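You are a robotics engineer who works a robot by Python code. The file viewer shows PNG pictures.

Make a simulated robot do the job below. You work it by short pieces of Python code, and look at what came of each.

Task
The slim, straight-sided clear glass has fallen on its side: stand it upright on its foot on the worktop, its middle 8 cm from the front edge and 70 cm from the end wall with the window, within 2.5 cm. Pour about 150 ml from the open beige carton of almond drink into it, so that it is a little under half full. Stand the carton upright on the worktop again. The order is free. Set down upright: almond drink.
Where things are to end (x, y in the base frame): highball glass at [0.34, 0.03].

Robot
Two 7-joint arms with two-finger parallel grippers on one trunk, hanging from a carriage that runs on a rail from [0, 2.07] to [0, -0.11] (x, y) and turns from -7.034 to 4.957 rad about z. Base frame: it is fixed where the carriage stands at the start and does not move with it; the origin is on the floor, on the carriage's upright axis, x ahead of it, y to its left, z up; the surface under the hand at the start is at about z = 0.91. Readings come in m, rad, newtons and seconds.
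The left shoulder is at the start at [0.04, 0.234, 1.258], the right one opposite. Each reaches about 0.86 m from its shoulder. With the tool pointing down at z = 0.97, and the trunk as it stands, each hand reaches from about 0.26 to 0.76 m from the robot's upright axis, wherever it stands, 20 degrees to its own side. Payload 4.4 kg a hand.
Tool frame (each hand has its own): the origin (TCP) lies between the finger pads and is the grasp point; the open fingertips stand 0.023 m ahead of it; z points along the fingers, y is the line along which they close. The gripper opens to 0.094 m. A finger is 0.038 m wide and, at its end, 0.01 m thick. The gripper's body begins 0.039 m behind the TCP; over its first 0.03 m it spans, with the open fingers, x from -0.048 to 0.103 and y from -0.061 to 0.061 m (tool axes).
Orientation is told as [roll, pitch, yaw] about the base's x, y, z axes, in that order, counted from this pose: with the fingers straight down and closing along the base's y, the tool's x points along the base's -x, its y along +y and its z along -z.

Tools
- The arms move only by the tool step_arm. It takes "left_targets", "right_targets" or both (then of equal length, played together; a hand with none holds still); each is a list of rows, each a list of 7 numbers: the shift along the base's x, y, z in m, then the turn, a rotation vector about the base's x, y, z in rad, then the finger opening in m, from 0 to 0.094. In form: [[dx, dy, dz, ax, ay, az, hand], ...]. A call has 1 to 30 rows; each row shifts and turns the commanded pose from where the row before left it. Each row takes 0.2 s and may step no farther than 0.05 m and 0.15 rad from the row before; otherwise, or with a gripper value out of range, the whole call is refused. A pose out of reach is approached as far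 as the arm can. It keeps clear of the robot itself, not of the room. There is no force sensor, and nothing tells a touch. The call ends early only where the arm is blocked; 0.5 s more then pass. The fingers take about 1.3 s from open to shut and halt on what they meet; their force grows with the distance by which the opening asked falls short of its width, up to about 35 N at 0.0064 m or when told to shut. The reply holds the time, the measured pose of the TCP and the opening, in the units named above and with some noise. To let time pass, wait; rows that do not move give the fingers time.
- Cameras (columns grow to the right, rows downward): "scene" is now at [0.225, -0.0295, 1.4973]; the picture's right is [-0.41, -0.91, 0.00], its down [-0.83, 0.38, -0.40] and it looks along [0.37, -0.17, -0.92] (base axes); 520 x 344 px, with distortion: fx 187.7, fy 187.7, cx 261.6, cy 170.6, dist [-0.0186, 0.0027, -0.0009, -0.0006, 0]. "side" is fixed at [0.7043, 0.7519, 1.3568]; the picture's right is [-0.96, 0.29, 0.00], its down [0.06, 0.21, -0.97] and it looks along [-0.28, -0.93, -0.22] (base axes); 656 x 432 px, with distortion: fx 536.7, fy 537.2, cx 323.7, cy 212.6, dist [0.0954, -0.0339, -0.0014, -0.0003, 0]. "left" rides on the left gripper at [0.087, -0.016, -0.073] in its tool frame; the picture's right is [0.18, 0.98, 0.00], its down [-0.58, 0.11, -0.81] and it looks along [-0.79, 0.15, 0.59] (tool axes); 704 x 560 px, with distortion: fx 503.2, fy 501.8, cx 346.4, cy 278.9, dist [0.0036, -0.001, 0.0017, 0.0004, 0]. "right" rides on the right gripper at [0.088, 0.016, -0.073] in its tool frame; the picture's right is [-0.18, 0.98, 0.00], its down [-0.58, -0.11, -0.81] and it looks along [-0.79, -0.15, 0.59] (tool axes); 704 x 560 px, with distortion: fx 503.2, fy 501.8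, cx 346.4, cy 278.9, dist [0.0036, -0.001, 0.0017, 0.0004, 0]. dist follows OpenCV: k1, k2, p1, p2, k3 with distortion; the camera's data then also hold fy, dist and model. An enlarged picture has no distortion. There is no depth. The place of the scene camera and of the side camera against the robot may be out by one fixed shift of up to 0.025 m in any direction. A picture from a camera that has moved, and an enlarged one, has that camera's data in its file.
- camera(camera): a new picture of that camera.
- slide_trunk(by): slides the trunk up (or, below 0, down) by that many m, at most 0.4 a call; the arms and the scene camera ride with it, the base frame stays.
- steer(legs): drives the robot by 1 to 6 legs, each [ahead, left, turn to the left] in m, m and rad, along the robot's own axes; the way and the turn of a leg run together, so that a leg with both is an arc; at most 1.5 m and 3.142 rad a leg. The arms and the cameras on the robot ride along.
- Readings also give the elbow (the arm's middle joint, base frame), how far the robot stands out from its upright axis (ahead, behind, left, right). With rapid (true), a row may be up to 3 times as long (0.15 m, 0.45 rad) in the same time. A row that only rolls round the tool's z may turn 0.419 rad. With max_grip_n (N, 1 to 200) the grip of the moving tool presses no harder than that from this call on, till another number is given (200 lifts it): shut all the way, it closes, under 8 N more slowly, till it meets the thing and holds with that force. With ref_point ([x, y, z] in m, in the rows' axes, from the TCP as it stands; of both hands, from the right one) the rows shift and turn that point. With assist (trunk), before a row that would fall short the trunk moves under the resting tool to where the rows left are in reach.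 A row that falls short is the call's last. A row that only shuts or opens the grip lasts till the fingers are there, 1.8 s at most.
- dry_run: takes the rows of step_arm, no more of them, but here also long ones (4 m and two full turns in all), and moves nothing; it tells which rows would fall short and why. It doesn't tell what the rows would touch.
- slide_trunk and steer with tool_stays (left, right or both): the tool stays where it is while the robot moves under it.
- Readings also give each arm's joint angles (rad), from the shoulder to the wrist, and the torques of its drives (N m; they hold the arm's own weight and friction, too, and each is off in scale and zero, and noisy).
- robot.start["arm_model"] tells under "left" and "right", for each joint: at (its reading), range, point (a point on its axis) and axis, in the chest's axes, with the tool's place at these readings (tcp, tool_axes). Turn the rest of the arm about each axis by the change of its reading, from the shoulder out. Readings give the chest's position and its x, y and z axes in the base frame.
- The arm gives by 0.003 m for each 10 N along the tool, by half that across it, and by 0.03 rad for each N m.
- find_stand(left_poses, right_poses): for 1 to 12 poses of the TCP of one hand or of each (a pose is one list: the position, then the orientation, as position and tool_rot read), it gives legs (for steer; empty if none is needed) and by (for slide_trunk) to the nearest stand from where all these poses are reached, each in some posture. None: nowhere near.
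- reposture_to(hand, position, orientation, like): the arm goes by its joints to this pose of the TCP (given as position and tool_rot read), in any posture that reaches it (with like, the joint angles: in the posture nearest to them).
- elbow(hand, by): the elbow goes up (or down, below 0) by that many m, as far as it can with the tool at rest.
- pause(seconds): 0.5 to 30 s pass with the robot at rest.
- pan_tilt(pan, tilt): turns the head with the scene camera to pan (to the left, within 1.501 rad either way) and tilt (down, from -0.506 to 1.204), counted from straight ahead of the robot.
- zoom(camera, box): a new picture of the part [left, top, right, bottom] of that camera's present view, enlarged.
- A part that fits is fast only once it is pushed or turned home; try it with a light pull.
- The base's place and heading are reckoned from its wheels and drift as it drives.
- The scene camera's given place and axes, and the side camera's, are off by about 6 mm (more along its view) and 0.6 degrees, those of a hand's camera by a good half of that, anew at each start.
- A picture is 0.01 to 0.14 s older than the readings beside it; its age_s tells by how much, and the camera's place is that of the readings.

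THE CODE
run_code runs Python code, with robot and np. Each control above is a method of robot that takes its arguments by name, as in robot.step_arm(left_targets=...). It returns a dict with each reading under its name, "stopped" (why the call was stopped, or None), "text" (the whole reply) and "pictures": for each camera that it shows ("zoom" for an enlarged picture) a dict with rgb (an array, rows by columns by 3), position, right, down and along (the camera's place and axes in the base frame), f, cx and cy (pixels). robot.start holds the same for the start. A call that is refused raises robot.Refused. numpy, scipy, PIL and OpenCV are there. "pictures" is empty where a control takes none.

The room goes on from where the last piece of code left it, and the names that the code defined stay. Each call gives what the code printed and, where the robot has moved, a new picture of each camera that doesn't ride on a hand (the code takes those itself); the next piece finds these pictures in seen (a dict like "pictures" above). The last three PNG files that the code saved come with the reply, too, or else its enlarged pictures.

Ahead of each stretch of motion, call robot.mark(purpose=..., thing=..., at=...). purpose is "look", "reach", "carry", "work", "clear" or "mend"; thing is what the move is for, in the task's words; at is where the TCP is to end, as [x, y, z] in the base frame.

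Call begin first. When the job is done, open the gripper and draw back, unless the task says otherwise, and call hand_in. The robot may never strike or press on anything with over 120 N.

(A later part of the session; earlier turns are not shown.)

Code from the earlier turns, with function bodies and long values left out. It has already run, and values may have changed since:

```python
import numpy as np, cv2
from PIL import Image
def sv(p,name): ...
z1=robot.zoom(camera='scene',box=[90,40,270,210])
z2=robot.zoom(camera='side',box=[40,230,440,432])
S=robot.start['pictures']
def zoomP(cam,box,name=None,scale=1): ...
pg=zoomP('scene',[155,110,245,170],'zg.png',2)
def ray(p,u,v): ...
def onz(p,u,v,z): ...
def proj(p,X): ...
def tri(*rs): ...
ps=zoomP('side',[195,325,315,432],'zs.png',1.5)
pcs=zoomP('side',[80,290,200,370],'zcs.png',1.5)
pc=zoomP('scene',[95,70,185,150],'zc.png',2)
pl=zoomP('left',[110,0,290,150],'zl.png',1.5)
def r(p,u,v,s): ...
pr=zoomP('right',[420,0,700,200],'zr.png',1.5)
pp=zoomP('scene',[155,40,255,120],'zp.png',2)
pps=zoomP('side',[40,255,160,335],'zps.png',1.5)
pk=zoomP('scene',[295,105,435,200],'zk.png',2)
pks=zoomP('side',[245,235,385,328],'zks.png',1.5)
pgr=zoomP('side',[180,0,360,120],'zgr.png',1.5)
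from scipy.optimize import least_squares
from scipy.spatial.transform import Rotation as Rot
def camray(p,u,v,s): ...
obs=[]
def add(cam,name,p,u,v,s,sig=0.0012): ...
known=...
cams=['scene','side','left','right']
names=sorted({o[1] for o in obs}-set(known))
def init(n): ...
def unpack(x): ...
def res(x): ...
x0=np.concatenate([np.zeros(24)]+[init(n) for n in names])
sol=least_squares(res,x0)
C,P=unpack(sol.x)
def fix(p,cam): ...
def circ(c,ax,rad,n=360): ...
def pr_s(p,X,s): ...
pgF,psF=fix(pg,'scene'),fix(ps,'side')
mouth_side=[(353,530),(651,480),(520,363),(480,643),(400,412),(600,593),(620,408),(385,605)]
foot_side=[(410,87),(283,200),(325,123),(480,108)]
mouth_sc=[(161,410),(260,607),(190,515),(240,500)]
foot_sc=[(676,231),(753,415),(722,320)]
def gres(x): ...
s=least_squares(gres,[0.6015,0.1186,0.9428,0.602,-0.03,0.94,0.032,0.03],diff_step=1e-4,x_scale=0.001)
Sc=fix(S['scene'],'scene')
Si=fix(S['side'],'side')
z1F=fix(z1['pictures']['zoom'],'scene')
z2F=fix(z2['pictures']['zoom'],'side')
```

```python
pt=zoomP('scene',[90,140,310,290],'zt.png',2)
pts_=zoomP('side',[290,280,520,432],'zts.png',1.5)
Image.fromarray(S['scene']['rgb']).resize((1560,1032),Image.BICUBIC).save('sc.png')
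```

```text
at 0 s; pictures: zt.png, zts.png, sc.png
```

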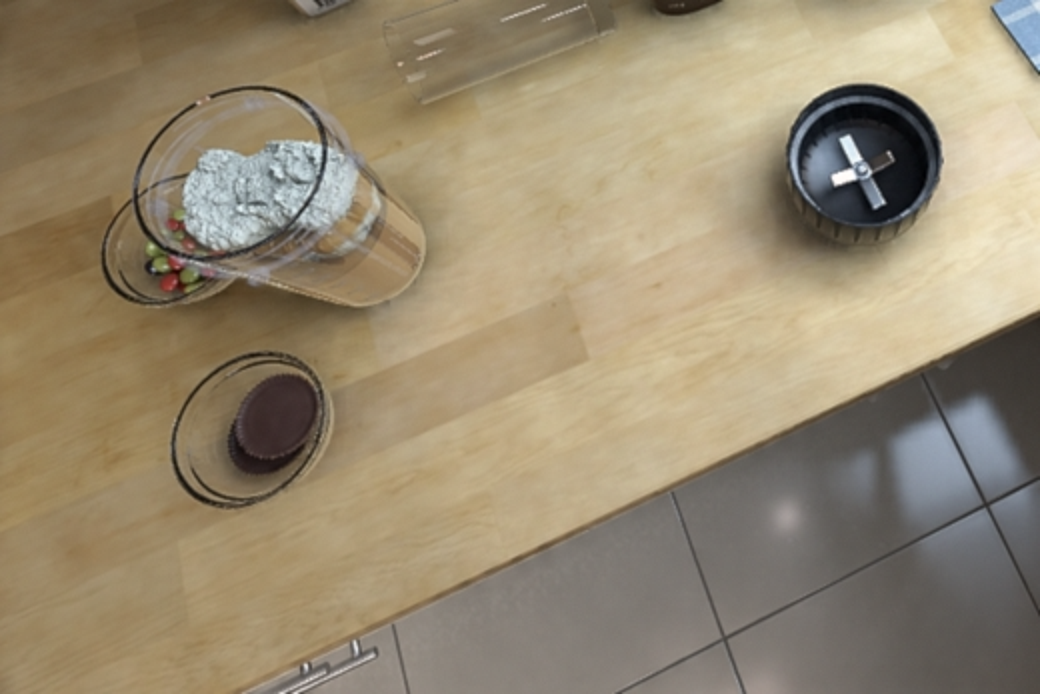

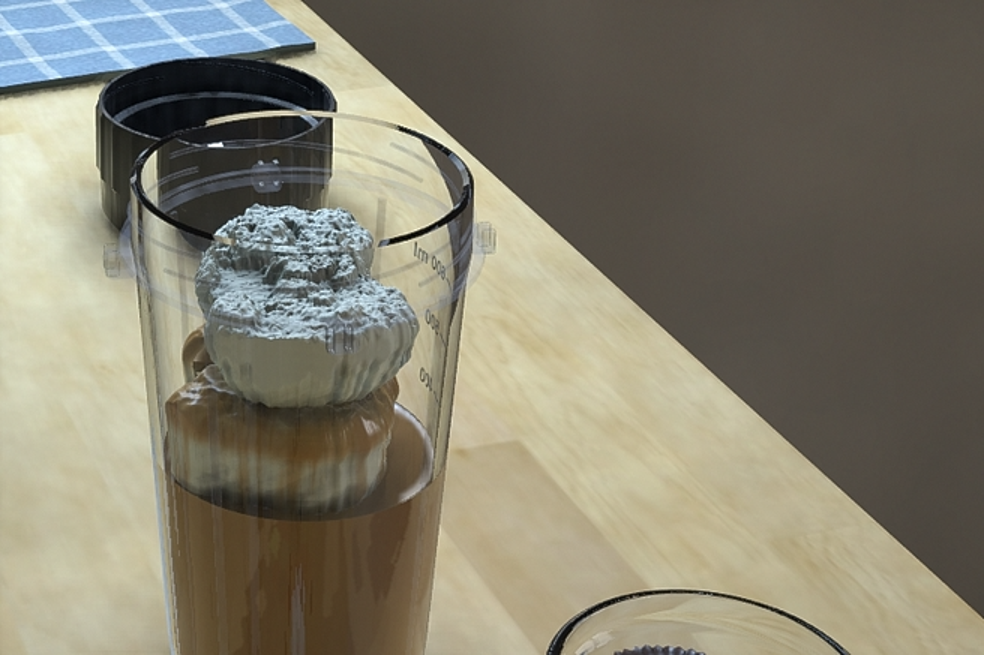

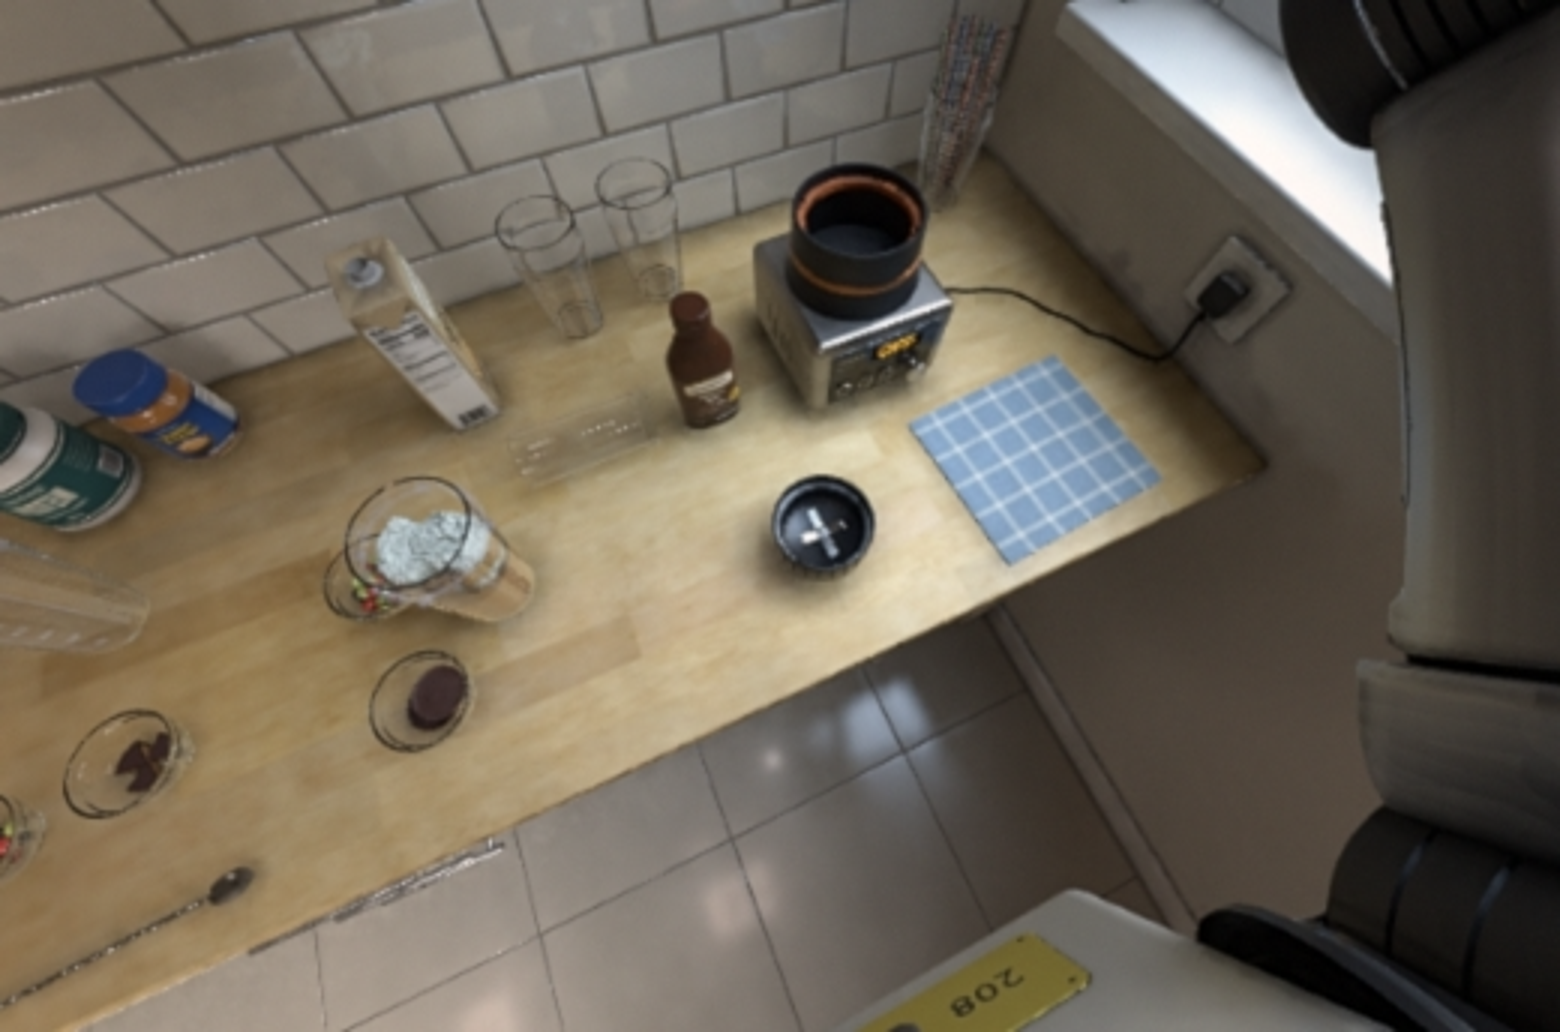

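```python
ptF,ptsF=fix(pt,'scene'),fix(pts_,'side')
def cres(x):
    e=[]
    for p,s_,pts in((ptF,2,[(134,190),(250,86),(327,160),(215,261),(165,122),(295,220),(160,245),(305,105)]),(ptsF,1.5,[(131,185),(474,185),(320,111),(200,122),(420,135),(400,240),(170,225)])):
        uv=pr_s(p,circ(x[:3],[0,0,1],x[3],3000),s_)
        for q in pts:e.append(np.min(np.linalg.norm(uv-q,axis=1))/2)
    return np.array(e)
s=least_squares(cres,[0.4765,0.1764,1.075,0.05],diff_step=1e-3,x_scale=0.001);print('cup',s.x,s.fun.round(1))
def ony(p,u,v,y):
    o,d=ray(p,u,v);return o+d*(y-o[1])/d[1]
print('trunk',[ony(Si,*uv,y) for uv,y in(((500,78),-0.13),((493,214),-0.13),((607,256),0.13))])
print('blender',onz(Sc,273,116,1.02),onz(Sc,272,136,0.915),onz(Sc,317,101,1.02))
AM=robot.start['arm_model']
def fk(hand,q,chest=np.array([0,0,1.2576]),Rc=np.eye(3)):
    m=AM[hand];T=np.eye(4);pts=[]
    for i in range(7):
        p=np.array(m['point'][i]);a=np.array(m['axis'][i]);a=a/np.linalg.norm(a)
        pts.append(T[:3,:3]@p+T[:3,3])
        R=Rot.from_rotvec(a*(q[i]-m['at'][i])).as_matrix();Ti=np.eye(4);Ti[:3,:3]=R;Ti[:3,3]=p-R@p;T=T@Ti
    tcp=T[:3,:3]@np.array(m['tcp'])+T[:3,3];R=T[:3,:3]@np.array(m['tool_axes']).T
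    return Rc@tcp+chest,Rc@R,np.array(pts)@Rc.T+chest
R0=np.diag([-1.,1,-1])
def R_of(rpy): return Rot.from_euler('xyz',rpy).as_matrix()@R0
def rpy_of(R): return Rot.from_matrix(R@R0.T).as_euler('xyz')
q=robot.start['right_joint angles'];print(fk('right',q))
pts=fk('right',q)[2];print(np.linalg.norm(pts[3]-pts[1]),np.linalg.norm(pts[5]-pts[3]))
d=robot.dry_run(right_targets=[[0.013,0.246,-0.30,0,0,-1.5708,0.094],[0,0,-0.115,0,0,0,0.094]])
print(d)
print('side px of glass at target',proj(Si,[[0.34,0.03,0.91],[0.34,0.03,0.985],[0.34,0.03,1.06]]))
```

```text
cup [0.4819 0.1795 1.0759 0.0482] [0.5 0.6 0.  0.9 0.9 0.1 0.7 1.7 0.8 0.9 0.8 0.3 0.1 1.1 1.1]
trunk [array([ 0.1007, -0.13  ,  1.3687]), array([ 0.0923, -0.13  ,  1.1147]), array([0.0749, 0.13  , 1.1068])]
blender [ 0.5508 -0.2139  1.02  ] [ 0.5472 -0.2151  0.915 ] [ 0.5479 -0.3701  1.02  ]
(array([ 0.5878, -0.197 ,  1.358 ]), array([[-1.    , -0.0003, -0.0008],
       [-0.0003,  1.    , -0.0013],
       [ 0.0008, -0.0013, -1.    ]]), array([[ 0.04  , -0.1614,  1.2576],
       [ 0.04  , -0.2344,  1.2576],
       [ 0.1333, -0.2878,  1.2901],
       [ 0.3627, -0.3856,  1.3768],
       [ 0.4487, -0.3409,  1.426 ],
       [ 0.5878, -0.1967,  1.52  ],
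       [ 0.5879, -0.1968,  1.465 ]]))
0.3758047644246718 0.32693468739893194
{'stopped': None, 'text': 'every row is in reach', 'every row is in reach': '', 'pictures': {}}
side px of glass at target [[408.2071 368.3054]
 [409.6664 324.8329]
 [411.2692 280.0095]]
at 0 s; pictures: scene, side
```

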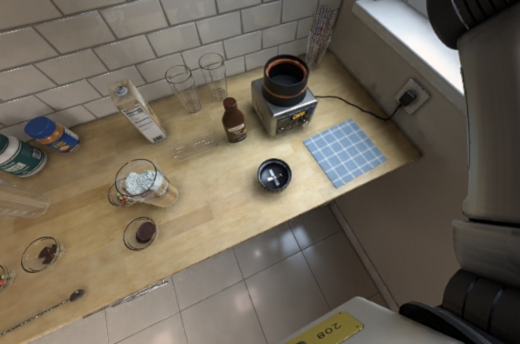

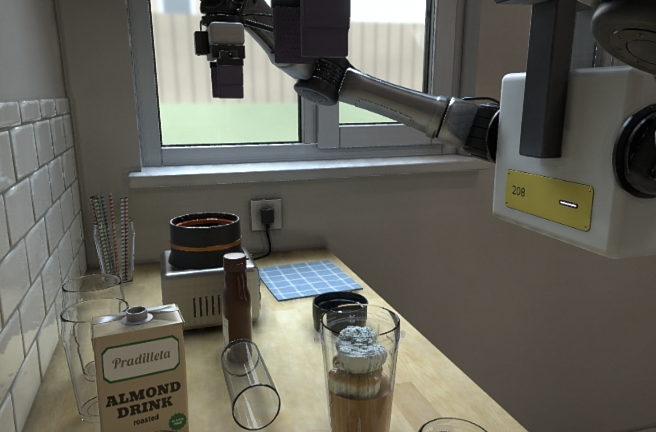

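```python
def Rtool(az,beta,camtop=True):
    az,beta=np.radians([az,beta])
    z=np.array([np.cos(az)*np.cos(beta),np.sin(az)*np.cos(beta),-np.sin(beta)])
    up=np.array([np.cos(az)*np.sin(beta),np.sin(az)*np.sin(beta),np.cos(beta)])
    x=up if camtop else -up
    return np.column_stack([x,np.cross(z,x),z])
def ik(hand,p,R,q0,chest=np.array([0,0,1.2576]),Rc=np.eye(3),ez=None):
    rg=np.array(AM[hand]['range'])
    def f(q):
        t,Rr,pts=fk(hand,q,chest,Rc)
        e=list((t-p)*100)+list(Rot.from_matrix(Rr@R.T).as_rotvec()*20)+list((q-np.array(q0))*0.02)
        if ez is not None:e.append((pts[3][2]-ez)*3)
        return e
    s=least_squares(f,np.clip(q0,rg[:,0]+1e-3,rg[:,1]-1e-3),bounds=(rg[:,0],rg[:,1]))
    t,Rr,pts=fk(hand,s.x,chest,Rc)
    return s.x,round(np.linalg.norm(t-p),4),round(Rot.from_matrix(Rr@R.T).magnitude(),3),pts[3],pts[5]
Rg=R_of([0,0,-np.pi/2])
q1=ik('right',np.array([0.6015,0.049,0.943]),Rg,q);print('grasp',q1)
for az in(30,45,60):
    q2=ik('right',np.array([0.34,0.03,0.99]),Rtool(az,0),q1[0]);print('place',az,q2)
for top in(True,False):
  for b in(10,20):
    for ez in(1.15,1.25):
        q3=ik('right',np.array([0.715,0.159,1.03]),Rtool(6.4,b,top),q2[0],ez=ez);print('carton',top,b,q3)
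        for az in(45,70):
            Rp=Rot.from_rotvec(-np.radians(80)*np.array([np.cos(np.radians(az)),np.sin(np.radians(az)),0])).as_matrix()@Rtool(az,b,top)
            print('   pour',az,ik('right',np.array([0.34,0.03,1.09])+0.1*np.array([np.sin(np.radians(az)),-np.cos(np.radians(az)),0]),Rp,q3[0]))
```

```text
grasp (array([ 1.2841,  0.0017, -1.5273,  0.9819, -1.8338,  1.4476, -0.5806]), np.float64(0.0), 0.0, array([ 0.3996, -0.2037,  1.153 ]), array([0.6015, 0.049 , 1.105 ]))
place 30 (array([-0.5067, -0.2354, -0.4844,  2.2478, -2.7159,  0.4093, -0.8188]), np.float64(0.0), 0.0, array([-0.1108, -0.1328,  0.9287]), array([ 0.1997, -0.051 ,  0.99  ]))
place 45 (array([-0.3184,  0.0269, -0.5379,  2.2585, -2.5784,  0.5039, -0.6488]), np.float64(0.0), 0.0, array([-0.0518, -0.2284,  0.8932]), array([ 0.2254, -0.0845,  0.99  ]))
place 60 (array([-0.0872,  0.2975, -0.6697,  2.2284, -2.3316,  0.4729, -0.5655]), np.float64(0.0), 0.0, array([ 0.0328, -0.3255,  0.8931]), array([ 0.259 , -0.1103,  0.99  ]))
carton True 10 (array([ 0.7295, -0.4014, -0.2397,  0.8501, -2.8623,  0.1124, -0.3672]), np.float64(0.0298), 0.4, array([ 0.2905, -0.0812,  1.0231]), array([0.585 , 0.0608, 1.02  ]))
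   pour 45 (array([-0.0476,  0.0298, -0.4034,  2.4312, -2.8623,  0.8535, -1.5826]), np.float64(0.0), 0.0, array([ 0.0509, -0.2332,  0.882 ]), array([ 0.2783, -0.1339,  1.0949]))
   pour 70 (array([ 0.6271,  0.6482, -1.0276,  2.2387, -2.8194,  0.4098, -0.8363]), np.float64(0.0), 0.0, array([ 0.2378, -0.4391,  1.0122]), array([ 0.3534, -0.1446,  1.0948]))
carton True 10 (array([ 0.73  , -0.4014, -0.2397,  0.8493, -2.8623,  0.1122, -0.3669]), np.float64(0.0298), 0.4, array([ 0.2906, -0.0812,  1.0232]), array([0.5851, 0.0608, 1.0201]))
   pour 45 (array([-0.0476,  0.0298, -0.4034,  2.4312, -2.8623,  0.8535, -1.5826]), np.float64(0.0), 0.0, array([ 0.0509, -0.2332,  0.882 ]), array([ 0.2783, -0.1339,  1.0949]))
   pour 70 (array([ 0.6273,  0.6483, -1.0278,  2.2387, -2.8196,  0.4098, -0.8359]), np.float64(0.0), 0.0, array([ 0.2378, -0.4391,  1.0123]), array([ 0.3534, -0.1446,  1.0948]))
carton True 20 (array([ 0.7957, -0.4014, -0.2254,  0.8235, -2.8623,  0.3358, -0.2696]), np.float64(0.0295), 0.458, array([ 0.3057, -0.0816,  1.0401]), array([0.601 , 0.0585, 1.0476]))
   pour 45 (array([-0.2239, -0.4014, -0.2639,  2.4411, -2.8623,  0.921 , -2.0411]), np.float64(0.002), 0.021, array([-0.0063, -0.0805,  0.9179]), array([ 0.2656, -0.1137,  1.0963]))
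   pour 70 (array([ 0.3983,  0.4713, -0.7972,  2.2955, -2.8623,  0.6629, -1.0234]), np.float64(0.0), 0.0, array([ 0.1935, -0.3844,  0.9492]), array([ 0.3306, -0.1286,  1.0996]))
carton True 20 (array([ 0.7966, -0.4014, -0.2256,  0.8222, -2.8623,  0.3356, -0.269 ]), np.float64(0.0295), 0.458, array([ 0.3059, -0.0816,  1.0404]), array([0.6011, 0.0586, 1.0477]))
   pour 45 (array([-0.2239, -0.4014, -0.2639,  2.4411, -2.8623,  0.921 , -2.0411]), np.float64(0.002), 0.021, array([-0.0063, -0.0805,  0.9179]), array([ 0.2656, -0.1137,  1.0963]))
   pour 70 (array([ 0.3983,  0.4713, -0.7972,  2.2955, -2.8623,  0.6629, -1.0234]), np.float64(0.0), 0.0, array([ 0.1935, -0.3844,  0.9492]), array([ 0.3306, -0.1286,  1.0996]))
carton False 10 (array([ 1.4967, -0.3311, -2.2913,  0.8022, -2.8623,  0.9209, -1.0302]), np.float64(0.0001), 0.0, array([ 0.384 , -0.0904,  1.2113]), array([0.5565, 0.1413, 1.0581]))
   pour 45 (array([ 2.1668, -0.2936, -2.5656,  2.4699, -2.8623,  1.8025, -1.6531]), np.float64(0.0419), 0.31, array([ 0.3473, -0.1097,  1.4343]), array([ 0.2382, -0.0594,  1.1302]))
   pour 70 (array([ 2.2946, -0.4014, -2.5656,  2.3802, -2.8623,  1.5582, -1.623 ]), np.float64(0.0496), 0.651, array([ 0.3107, -0.0724,  1.4618]), array([ 0.2609, -0.0321,  1.1412]))
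carton False 10 (array([ 1.5663, -0.4014, -2.5121,  0.8033, -2.7041,  0.8826, -0.8989]), np.float64(0.0), 0.0, array([ 0.3774, -0.0711,  1.2308]), array([0.5564, 0.1411, 1.0582]))
   pour 45 (array([ 2.1668, -0.2936, -2.5656,  2.4699, -2.8623,  1.8025, -1.6531]), np.float64(0.0419), 0.31, array([ 0.3473, -0.1097,  1.4343]), array([ 0.2382, -0.0594,  1.1302]))
   pour 70 (array([ 2.2946, -0.4014, -2.5656,  2.3802, -2.8623,  1.5582, -1.6229]), np.float64(0.0496), 0.651, array([ 0.3107, -0.0724,  1.4618]), array([ 0.2609, -0.0321,  1.1412]))
carton False 20 (array([ 1.4033, -0.2452, -1.9113,  0.8162, -2.8623,  0.9043, -1.4194]), np.float64(0.0), 0.0, array([ 0.3894, -0.1148,  1.1879]), array([0.5637, 0.142 , 1.0854]))
   pour 45 (array([ 2.1082, -0.232 , -2.5656,  2.4516, -2.8623,  1.8384, -1.7054]), np.float64(0.0256), 0.194, array([ 0.3632, -0.1317,  1.4196]), array([ 0.2444, -0.0622,  1.123 ]))
   pour 70 (array([ 2.2829, -0.4014, -2.5656,  2.3781, -2.8623,  1.5789, -1.6186]), np.float64(0.0497), 0.478, array([ 0.3131, -0.0724,  1.4586]), array([ 0.2601, -0.0317,  1.1386]))
carton False 20 (array([ 1.6185, -0.3951, -2.4934,  0.8165, -2.4616,  0.769 , -1.0724]), np.float64(0.0), 0.0, array([ 0.3792, -0.0728,  1.2488]), array([0.5637, 0.142 , 1.0854]))
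   pour 45 (array([ 2.1082, -0.232 , -2.5656,  2.4516, -2.8623,  1.8384, -1.7054]), np.float64(0.0256), 0.194, array([ 0.3632, -0.1317,  1.4196]), array([ 0.2444, -0.0622,  1.123 ]))
   pour 70 (array([ 2.2829, -0.4014, -2.5656,  2.3781, -2.8623,  1.5788, -1.6186]), np.float64(0.0497), 0.478, array([ 0.3131, -0.0724,  1.4586]), array([ 0.2601, -0.0317,  1.1386]))
at 0 s; pictures: none, as the robot has not moved
```

```python
def wrap(a): return (a+np.pi)%(2*np.pi)-np.pi
def scan(hand,p,R,chest=np.array([0,0,1.2576]),Rc=np.eye(3),step=15,verbose=True):
    rg=np.array(AM[hand]['range']);sg=1 if hand=='left' else -1
    sh=chest+Rc@np.array([0.04,sg*0.2344,0]);w=p-0.162*R[:,2]
    L1,L2=0.3758,0.3269;D=np.linalg.norm(w-sh);n=(w-sh)/D
    if D>L1+L2: 
        print('too far',D);return []
    a=(L1**2-L2**2+D*D)/(2*D);h=np.sqrt(L1**2-a*a)
    dn=np.array([0,0,-1.])+n*n[2];dn/=np.linalg.norm(dn);out=np.cross(dn,n)*(-sg)*-1
    if out@(Rc@np.array([0,sg,0]))+0.0<0 and abs(n[1])<0.95: out=-out
    sols=[];qs=np.array([0.5,0.3,-0.3,1.5,-1.5,0.8,-1.])
    for sw in range(0,181,step):
        e=sh+a*n+h*(np.cos(np.radians(sw))*dn+np.sin(np.radians(sw))*out)
        def f(q):
            t,Rr,pts=fk(hand,q,chest,Rc)
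            return list((t-p)*100)+list(Rot.from_matrix(Rr@R.T).as_rotvec()*20)+list((pts[3]-e)*20)
        s=least_squares(f,qs,method='lm');qq=s.x.copy();qs=qq.copy()
        if s.cost>0.05: continue
        qq=np.array([qq[0]]+list(wrap(qq[1:])))
        alt=qq.copy();alt[4]=wrap(qq[4]+np.pi);alt[5]=-qq[5];alt[6]=wrap(qq[6]+np.pi)
        if qq[5]<0: qq,alt=alt,qq
        ok=[bool(np.all((x>=rg[:,0])&(x<=rg[:,1]))) for x in(qq,alt)]
        sols.append((sw,e,qq,alt,ok))
        if verbose:print(' ',sw,e.round(2),qq.round(2),alt[4:].round(2),ok)
    return sols
print('grasp');scan('right',np.array([0.6015,0.049,0.943]),Rg,step=30)
for az in(30,60,75):
    print('place',az);scan('right',np.array([0.34,0.03,0.99]),Rtool(az,0),step=20)
print('carton R top');scan('right',np.array([0.715,0.159,1.03]),Rtool(6.4,15,True),step=30)
print('carton L top');scan('left',np.array([0.715,0.159,1.03]),Rtool(6.4,20,True),step=30)
```

```text
grasp
  0 [ 0.32 -0.1   1.04] [ 0.82 -0.35 -0.31  0.98 -3.14  1.86 -1.1 ] [ 0.   -1.86  2.04] [False, True]
  30 [ 0.35 -0.15  1.06] [ 0.94 -0.16 -0.75  0.98 -2.62  1.79 -0.84] [ 0.52 -1.79  2.3 ] [True, True]
  60 [ 0.38 -0.19  1.11] [ 1.13 -0.03 -1.21  0.98 -2.14  1.61 -0.65] [ 1.   -1.61  2.49] [True, True]
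  90 [ 0.41 -0.2   1.18] [ 1.36 -0.   -1.68  0.98 -1.69  1.37 -0.56] [ 1.45 -1.37  2.58] [True, True]
  120 [ 0.41 -0.18  1.24] [ 1.57 -0.08 -2.14  0.98 -1.23  1.11 -0.6 ] [ 1.92 -1.11  2.55] [True, True]
  150 [ 0.4  -0.13  1.29] [ 1.73 -0.24 -2.59  0.98 -0.67  0.89 -0.78] [ 2.47 -0.89  2.37] [False, False]
  180 [ 0.37 -0.07  1.31] [ 1.81 -0.46 -3.03  0.98  0.    0.81 -1.1 ] [-3.14 -0.81  2.04] [False, False]
place 30
  0 [-0.   -0.29  0.89] [-0.18  0.2  -0.84  2.25  2.43  0.52  0.64] [-0.71 -0.52 -2.5 ] [True, True]
  20 [ 0.08 -0.34  0.9 ] [ 0.08  0.37 -1.1   2.25  2.24  0.77  1.02] [-0.9  -0.77 -2.12] [True, True]
  40 [ 0.17 -0.37  0.93] [ 0.38  0.46 -1.41  2.25  2.19  1.03  1.27] [-0.95 -1.03 -1.87] [True, True]
  60 [ 0.26 -0.37  0.99] [ 0.71  0.46 -1.74  2.25  2.22  1.3   1.49] [-0.92 -1.3  -1.66] [True, True]
  80 [ 0.34 -0.34  1.05] [ 1.01  0.36 -2.06  2.25  2.3   1.56  1.7 ] [-0.84 -1.56 -1.44] [True, True]
  100 [ 0.39 -0.28  1.12] [ 1.26  0.19 -2.31  2.25  2.44  1.79  1.93] [-0.71 -1.79 -1.21] [True, True]
  120 [ 0.41 -0.21  1.19] [ 1.45 -0.03 -2.52  2.25  2.64  1.98  2.22] [-0.5  -1.98 -0.92] [True, True]
  140 [ 0.4  -0.12  1.24] [ 1.61 -0.28 -2.68  2.25  2.91  2.1   2.57] [-0.24 -2.1  -0.58] [False, False]
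  160 [ 0.35 -0.03  1.28] [ 1.73 -0.55 -2.82  2.25 -3.06  2.12  2.95] [ 0.08 -2.12 -0.19] [False, False]
  180 [0.29 0.05 1.29] [ 1.82 -0.84 -2.95  2.25 -2.77  2.05 -2.96] [ 0.37 -2.05  0.18] [False, False]
place 60
  0 [-0.01 -0.26  0.89] [-0.21  0.12 -0.5   2.23 -2.18  0.66 -0.85] [ 0.97 -0.66  2.29] [True, True]
  20 [ 0.05 -0.35  0.9 ] [-0.04  0.36 -0.74  2.23 -2.43  0.41 -0.42] [ 0.71 -0.41  2.72] [True, True]
  40 [ 0.13 -0.4   0.93] [ 0.22  0.54 -1.04  2.23  3.09  0.3   0.51] [-0.05 -0.3  -2.63] [False, True]
  60 [ 0.21 -0.43  0.99] [ 0.55  0.64 -1.42  2.23  2.39  0.44  1.37] [-0.76 -0.44 -1.77] [True, True]
  80 [ 0.29 -0.43  1.05] [ 0.91  0.63 -1.82  2.23  2.16  0.69  1.77] [-0.98 -0.69 -1.37] [True, True]
  100 [ 0.35 -0.39  1.13] [ 1.22  0.5  -2.18  2.23  2.12  0.97  2.01] [-1.03 -0.97 -1.13] [True, True]
  120 [ 0.4  -0.33  1.19] [ 1.46  0.3  -2.47  2.23  2.15  1.25  2.21] [-1.   -1.25 -0.93] [True, True]
  140 [ 0.42 -0.24  1.25] [ 1.61  0.05 -2.69  2.23  2.23  1.52  2.4 ] [-0.92 -1.52 -0.74] [False, False]
  160 [ 0.4  -0.14  1.28] [ 1.72 -0.22 -2.87  2.23  2.36  1.77  2.62] [-0.78 -1.77 -0.52] [False, False]
  180 [ 0.37 -0.05  1.29] [ 1.78 -0.51 -3.04  2.23  2.56  1.98  2.88] [-0.59 -1.98 -0.26] [False, False]
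place 75
  0 [ 0.01 -0.25  0.88] [-0.15  0.06 -0.39  2.16 -1.88  0.98 -1.05] [ 1.26 -0.98  2.1 ] [True, True]
  20 [ 0.06 -0.33  0.9 ] [-0.01  0.31 -0.62  2.16 -1.84  0.67 -0.92] [ 1.3  -0.67  2.22] [True, True]
  40 [ 0.13 -0.4   0.93] [ 0.21  0.52 -0.9   2.16 -1.87  0.36 -0.74] [ 1.27 -0.36  2.4 ] [True, True]
  60 [ 0.2  -0.44  0.99] [ 0.52  0.66 -1.28  2.16 -2.79  0.08  0.32] [ 0.36 -0.08 -2.82] [True, True]
  80 [ 0.28 -0.45  1.06] [ 0.88  0.68 -1.7   2.16  1.9   0.3   2.06] [-1.24 -0.3  -1.08] [True, True]
  100 [ 0.34 -0.42  1.13] [ 1.22  0.59 -2.1   2.16  1.83  0.61  2.28] [-1.31 -0.61 -0.86] [True, True]
  120 [ 0.39 -0.36  1.2 ] [ 1.47  0.4  -2.42  2.16  1.87  0.92  2.41] [-1.27 -0.92 -0.74] [True, True]
  140 [ 0.41 -0.28  1.25] [ 1.64  0.16 -2.67  2.16  1.94  1.23  2.53] [-1.2  -1.23 -0.61] [False, False]
  160 [ 0.41 -0.19  1.29] [ 1.74 -0.1  -2.87  2.16  2.05  1.53  2.66] [-1.1  -1.53 -0.48] [False, False]
  180 [ 0.38 -0.09  1.3 ] [ 1.79 -0.39 -3.06  2.16  2.19  1.8   2.83] [-0.95 -1.8  -0.31] [False, False]
carton R top
  0 [ 0.3  -0.05  1.05] [ 0.81 -0.48 -0.42  0.82  2.25  0.66  0.92] [-0.89 -0.66 -2.22] [False, False]
  30 [ 0.33 -0.09  1.07] [ 0.93 -0.33 -0.86  0.82  2.55  0.81  1.16] [-0.59 -0.81 -1.98] [True, True]
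  60 [ 0.36 -0.12  1.11] [ 1.11 -0.24 -1.3   0.82  2.85  0.9   1.42] [-0.29 -0.9  -1.72] [True, True]
  90 [ 0.38 -0.12  1.16] [ 1.3  -0.23 -1.74  0.82 -3.12  0.93  1.7 ] [ 0.02 -0.93 -1.44] [False, True]
  120 [ 0.39 -0.1   1.21] [ 1.49 -0.3  -2.18  0.82 -2.81  0.89  1.97] [ 0.33 -0.89 -1.17] [True, True]
  150 [ 0.37 -0.06  1.25] [ 1.63 -0.44 -2.62  0.82 -2.51  0.79  2.23] [ 0.63 -0.79 -0.91] [False, False]
  180 [ 0.34 -0.01  1.26] [ 1.69 -0.62 -3.07  0.82 -2.22  0.64  2.47] [ 0.92 -0.64 -0.67] [False, False]
carton L top
  0 [0.27 0.19 0.96] [ 0.57 -0.09 -0.15  1.49  2.79  0.88  0.33] [-0.35 -0.88 -2.81] [True, True]
  30 [0.29 0.3  0.99] [ 0.68  0.21 -0.56  1.49  2.89  1.    0.77] [-0.25 -1.   -2.37] [False, True]
  60 [0.33 0.37 1.06] [ 0.93  0.44 -1.05  1.49  3.04  1.06  1.2 ] [-0.1  -1.06 -1.94] [False, True]
  90 [0.37 0.39 1.16] [ 1.29  0.52 -1.63  1.49 -3.09  1.07  1.63] [ 0.05 -1.07 -1.51] [False, True]
  120 [0.39 0.36 1.26] [ 1.64  0.4  -2.2   1.49 -2.94  1.02  2.06] [ 0.21 -1.02 -1.08] [False, True]
  150 [0.4  0.28 1.34] [ 1.86  0.15 -2.67  1.49 -2.82  0.92  2.5 ] [ 0.32 -0.92 -0.64] [False, False]
  180 [0.39 0.17 1.36] [ 1.95 -0.16 -3.08  1.49 -2.76  0.79  2.97] [ 0.38 -0.79 -0.18] [False, False]
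at 0 s; pictures: none, as the robot has not moved
```

```python
from scipy.interpolate import PchipInterpolator, CubicSpline
from scipy.spatial.transform import RotationSpline
cmd={'p':np.array([0.588,-0.1968,1.358]),'R':R0.copy(),'g':0.094}
def smooth_path(keys,vmax=0.04,wmax=0.13,ease=0.25,start=None):
    st=start or cmd
    ks=[(st['p'],st['R'])]+[(np.array(k[0],float),k[1]) for k in keys]
    Rs=Rot.from_matrix(np.array([k[1] for k in ks]));ps_=np.array([k[0] for k in ks])
    seg=[max(np.linalg.norm(ps_[i+1]-ps_[i])/vmax,(Rs[i+1]*Rs[i].inv()).magnitude()/wmax,1e-3) for i in range(len(ks)-1)]
    t=np.r_[0,np.cumsum(seg)]
    fp=PchipInterpolator(t,ps_)
    fr=PchipInterpolator(t,(Rs*Rs[0].inv()).as_rotvec())
    n=int(np.ceil(t[-1]))
    while True:
        n+=1
        u=(np.arange(n)+0.5)/n
        v=np.minimum(1,np.minimum(u,1-u)/ease*0.8+0.2) if ease else np.ones(n)
        s=np.r_[0,np.cumsum(v)]/v.sum()*t[-1]
        Pp=fp(s);Rr=Rot.from_rotvec(fr(s))*Rs[0]
        if np.linalg.norm(np.diff(Pp,axis=0),axis=1).max()<=min(vmax*1.15,0.0495) and (Rr[1:]*Rr[:-1].inv()).magnitude().max()<=min(wmax*1.12,0.149):break
    return [(Pp[i],Rr[i].as_matrix()) for i in range(1,n+1)]
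def to_rows(path,g,start=None):
    st=start or cmd;p,R=st['p'],st['R'];rows=[]
    gs=g if hasattr(g,'__len__') else [g]*len(path)
    for (pp_,RR),gg in zip(path,gs):
        rows.append([float(x) for x in list(pp_-p)+list(Rot.from_matrix(RR@R.T).as_rotvec())+[gg]]);p,R=pp_,RR
    return rows
last={}
def show(o):
    pm=np.array(o['right_position']);Rm=R_of(o['right_tool_rot'])
    print('t',o['time_s'],'stop',o['stopped'],'pos',pm,'err',(pm-cmd['p']).round(4),'roterr',Rot.from_matrix(Rm@cmd['R'].T).as_rotvec().round(3),'w',o['right_gripper_width'])
    print('  q',o['right_joint angles'],'elbow',o['right_elbow'],'chest',o['chest position'],'\n  tq',o['right_joint torques'])
def go(path,g=None,quiet=False,**kw):
    global last
    g=cmd['g'] if g is None else g
    rows=to_rows(path,g)
    o=robot.step_arm(right_targets=rows,**kw)
    cmd['p'],cmd['R']=path[-1][0].copy(),path[-1][1].copy();cmd['g']=rows[-1][6]
    last=o
    if not quiet or o['stopped']:show(o)
    if o['stopped']: print(o['text'])
    return o
def dry(path,g=None):
    g=cmd['g'] if g is None else g
    return robot.dry_run(right_targets=to_rows(path,g))['text']
GL=np.array([0.6016,0.049,0.943])
path=smooth_path([([0.598,-0.01,1.21],R_of([0,0,-1.15])),([GL[0],GL[1],1.02],Rg)],vmax=0.043)
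print(len(path),[p[0].round(3) for p in path]);t=dry(path);print(t)
if 'every row' in t:
    robot.mark(purpose='reach',thing='slim clear glass',at=[float(x) for x in GL])
    o=go(path)
    ph=robot.camera(camera='right')['pictures']['right'];sv(ph,'r.png')
```

```text
16 [array([ 0.588, -0.188,  1.357]), array([ 0.589, -0.175,  1.356]), array([ 0.59 , -0.156,  1.35 ]), array([ 0.591, -0.133,  1.341]), array([ 0.593, -0.109,  1.325]), array([ 0.594, -0.087,  1.307]), array([ 0.595, -0.065,  1.285]), array([ 0.596, -0.046,  1.261]), array([ 0.597, -0.027,  1.236]), array([ 0.598, -0.01 ,  1.21 ]), array([0.599, 0.006, 1.179]), array([0.6  , 0.02 , 1.138]), array([0.6  , 0.032, 1.096]), array([0.601, 0.04 , 1.061]), array([0.601, 0.046, 1.036]), array([0.602, 0.049, 1.02 ])]
every row is in reach
t 3.7 stop None pos [0.6009 0.0499 1.0187] err [-0.0007  0.0009 -0.0013] roterr [0.003 0.003 0.003] w 0.0942
  q [1.618, -0.002, -1.927, 1.07, -1.349, 1.285, -0.543] elbow [0.4168, -0.2056, 1.2683] chest [-0.0002, -0.0003, 1.2612] 
  tq [25.55, 0.1, 7.14, -2.2, 0.06, -0.33, 0.11]
at 4 s; pictures: scene, side, r.png
```

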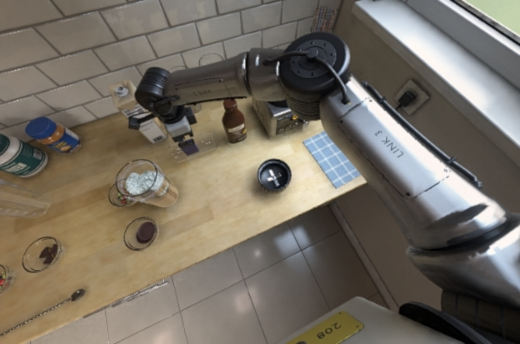

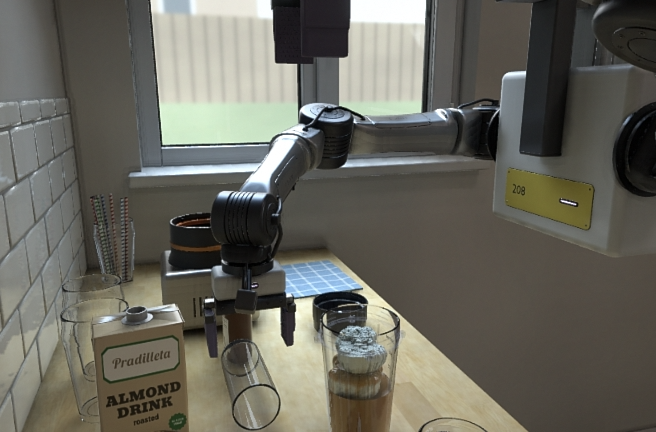

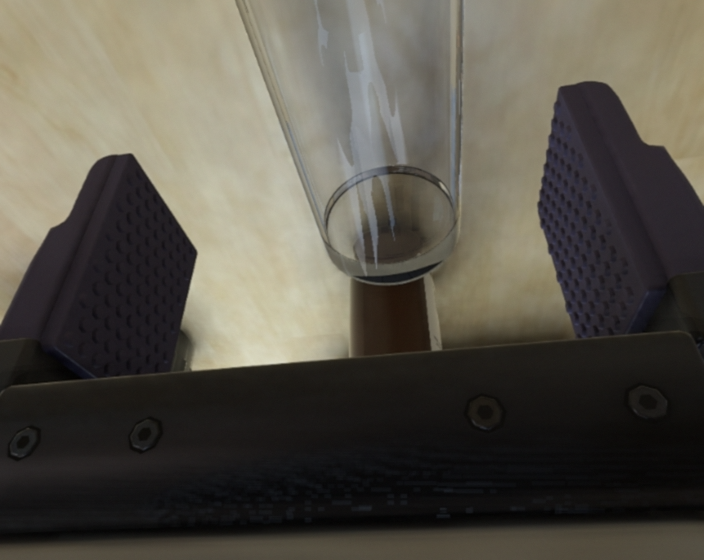

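```python
def overlay(p,curves,name,s=1.5,col=(255,0,0)):
    im=cv2.resize(np.asarray(p['rgb']).astype(np.uint8),None,fx=s,fy=s,interpolation=cv2.INTER_CUBIC)
    for X in curves:
        for u,v in pr_s(p,X,s):
            if -10<u<5000 and -10<v<5000: cv2.circle(im,(int(round(u)),int(round(v))),1,col,-1)
    Image.fromarray(im).save(name)
gm=np.array([0.6015,0.1185,0.9426]);gf=np.array([0.6017,-0.031,0.9389])
cur=[circ(gf+(gm-gf)*t,gm-gf,0.0296+0.0024*t,60) for t in(0,0.094,0.4,0.6,0.8,1)]
overlay(ph,cur,'r.png')
pw=fix(zoomP('side',[170,170,350,370]),'side')
W=np.array([0.6009,0.0499,1.0187+0.162])
overlay(pw,[circ(W,[0,1,0],0.04,60),W[None],np.array([[0.6009,0.0499,1.0187]])],'w.png',1.5)
pw2=fix(zoomP('scene',[110,55,240,165]),'scene')
overlay(pw2,[circ(W,W-pw2['position'],0.04,60),W[None],np.array([[0.6009,0.0499,1.0187]])],'w2.png',2)
```

```text
at 4 s; pictures: r.png, w.png, w2.png
```

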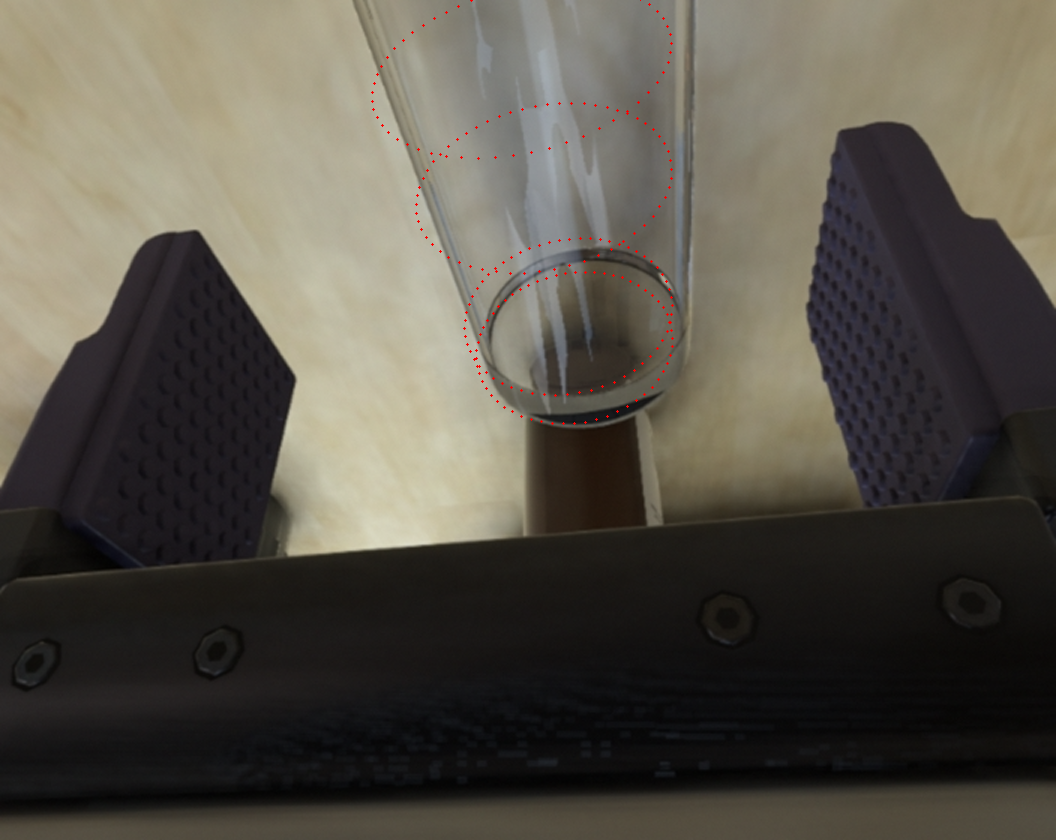

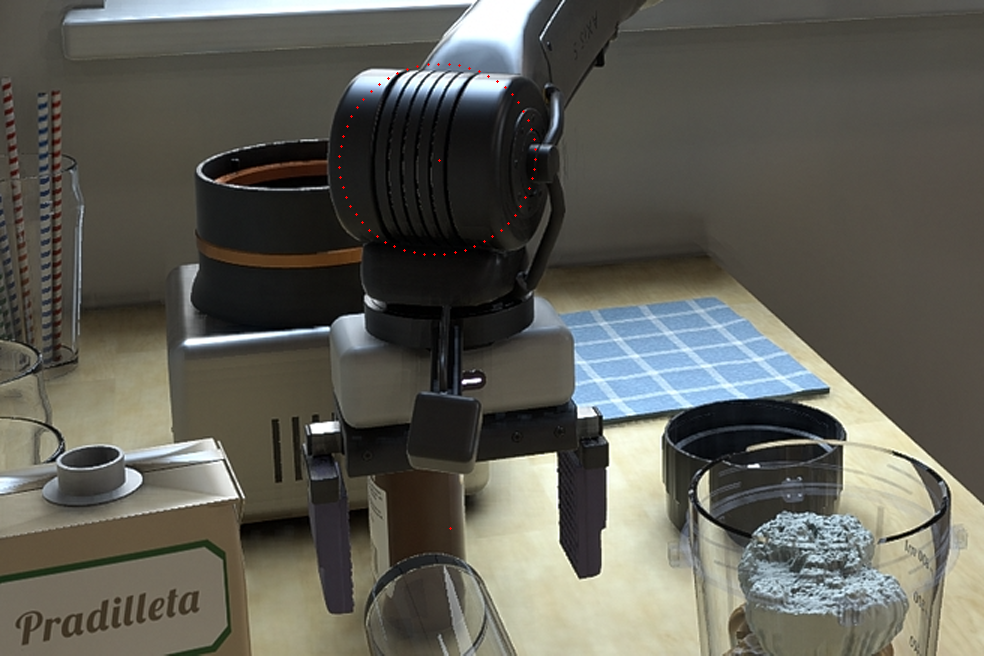

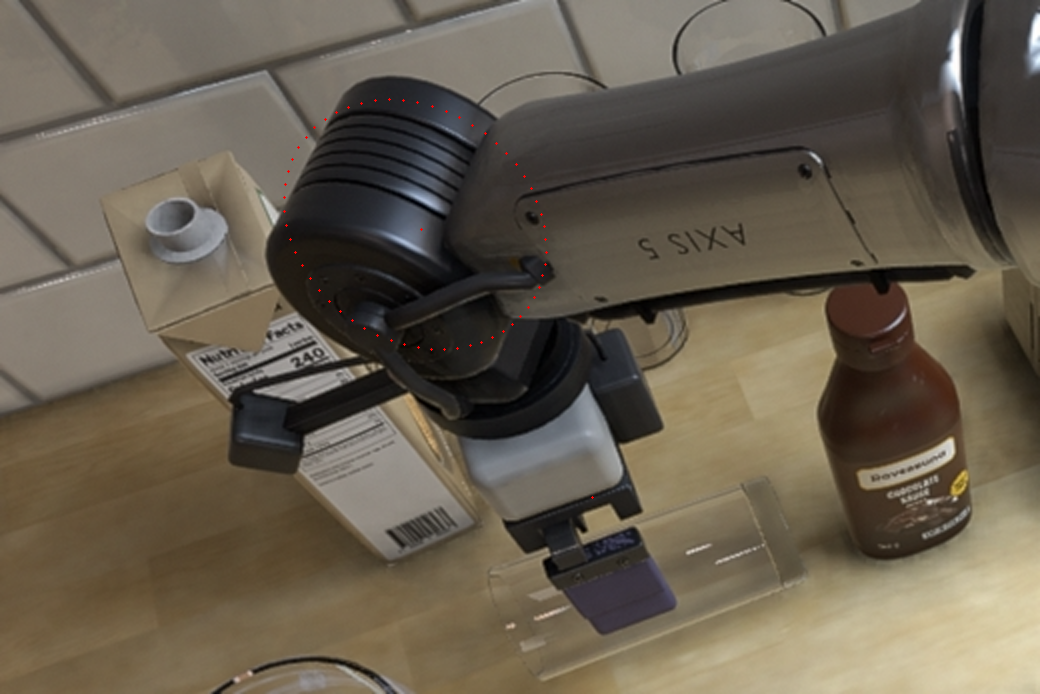

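```python
pm=np.array(o['right_position']);Rm=R_of(o['right_tool_rot'])
oc=robot.camera(camera='right');ph=oc['pictures']['right']
print(oc.keys())
Rc_=np.array([ph['right'],ph['down'],ph['along']]).T
print('cam in tool',Rm.T@(ph['position']-pm),Rm.T@Rc_)
tips=np.array([[0.019,-0.047,0.023],[-0.019,-0.047,0.023],[0.019,0.047,0.023],[-0.019,0.047,0.023]])
print(pr_s(ph,tips@Rm.T+pm,1.5))
# side view of both fingers
pf=fix(zoomP('side',[190,280,310,360]),'side')
fc=[np.array([[sx*0.019,sy*yy,0.023] for sx in(-1,1) for sy in(-1,1) for yy in(0.047,0.057)])@Rm.T+pm]
overlay(pf,fc+cur[:2],'w.png',1.5)
```

```text
dict_keys(['stopped', 'text', 'taken', 'pictures'])
cam in tool [ 0.0887  0.0164 -0.0733] [[-0.1829 -0.5804 -0.7936]
 [ 0.9832 -0.1084 -0.1473]
 [-0.0004 -0.8071  0.5904]]
[[211.4874 230.5906]
 [307.2953 377.2715]
 [819.8299 135.1259]
 [792.3035 317.5103]]
at 4 s; pictures: w.png
```

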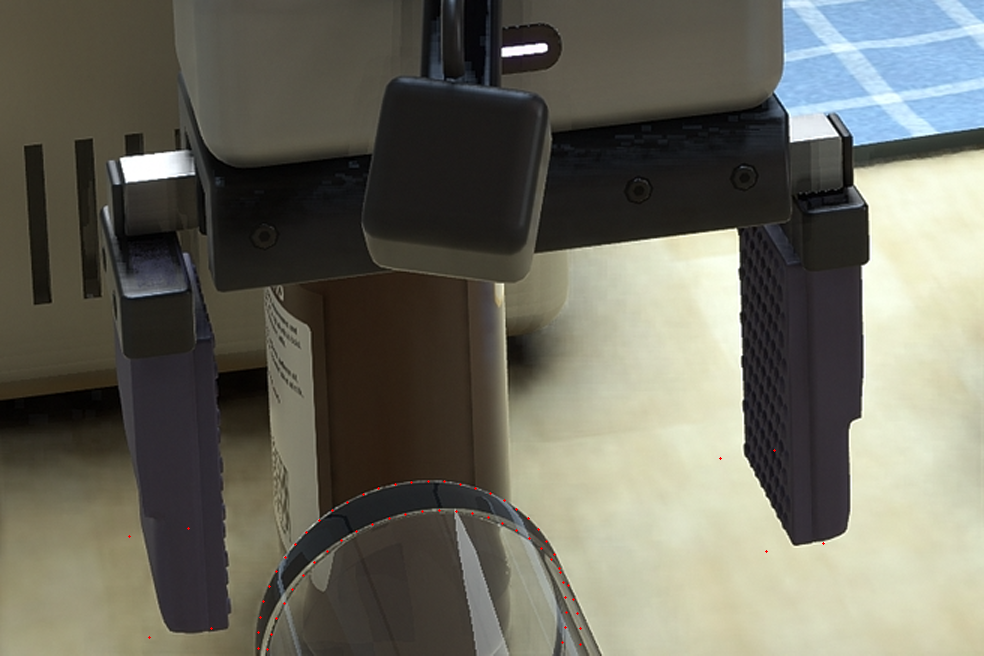

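```python
GL=np.array([0.6052,0.048,0.9435])
robot.mark(purpose='reach',thing='slim clear glass',at=[float(x) for x in GL])
path=[(np.array([0.604,0.0485,1.0]),Rg),(np.array([0.6052,0.048,0.973]),Rg),(np.array([0.6052,0.048,0.953]),Rg),(GL,Rg)]
o=go(path)
o=go([(GL,Rg)],g=0.0,max_grip_n=18)
ph=robot.camera(camera='right')['pictures']['right'];sv(ph,'r.png')
pf=fix(zoomP('side',[180,300,330,432],'w.png',1.5),'side')
pf2=fix(zoomP('scene',[155,110,245,170],'w2.png',2),'scene')
```

```text
t 5.0 stop None pos [0.6051 0.0489 0.9445] err [-0.0001  0.0009  0.001 ] roterr [ 0.002 -0.    -0.004] w 0.0942
  q [1.489, -0.042, -1.967, 0.956, -1.403, 1.204, -0.585] elbow [0.4087, -0.1906, 1.2199] chest [-0.0002, -0.0002, 1.2612] 
  tq [25.43, -0.64, 6.94, -1.63, 0.09, -0.26, 0.12]
t 7.0 stop None pos [0.6059 0.0486 0.9457] err [0.0007 0.0006 0.0022] roterr [ 0.002 -0.    -0.004] w 0.0626
  q [1.489, -0.042, -1.967, 0.956, -1.403, 1.206, -0.585] elbow [0.4087, -0.1906, 1.2199] chest [-0.0002, -0.0003, 1.2612] 
  tq [24.1, -0.82, 6.34, -2.12, 0.15, -0.09, -0.09]
at 7 s; pictures: scene, side, r.png, w.png, w2.png
```

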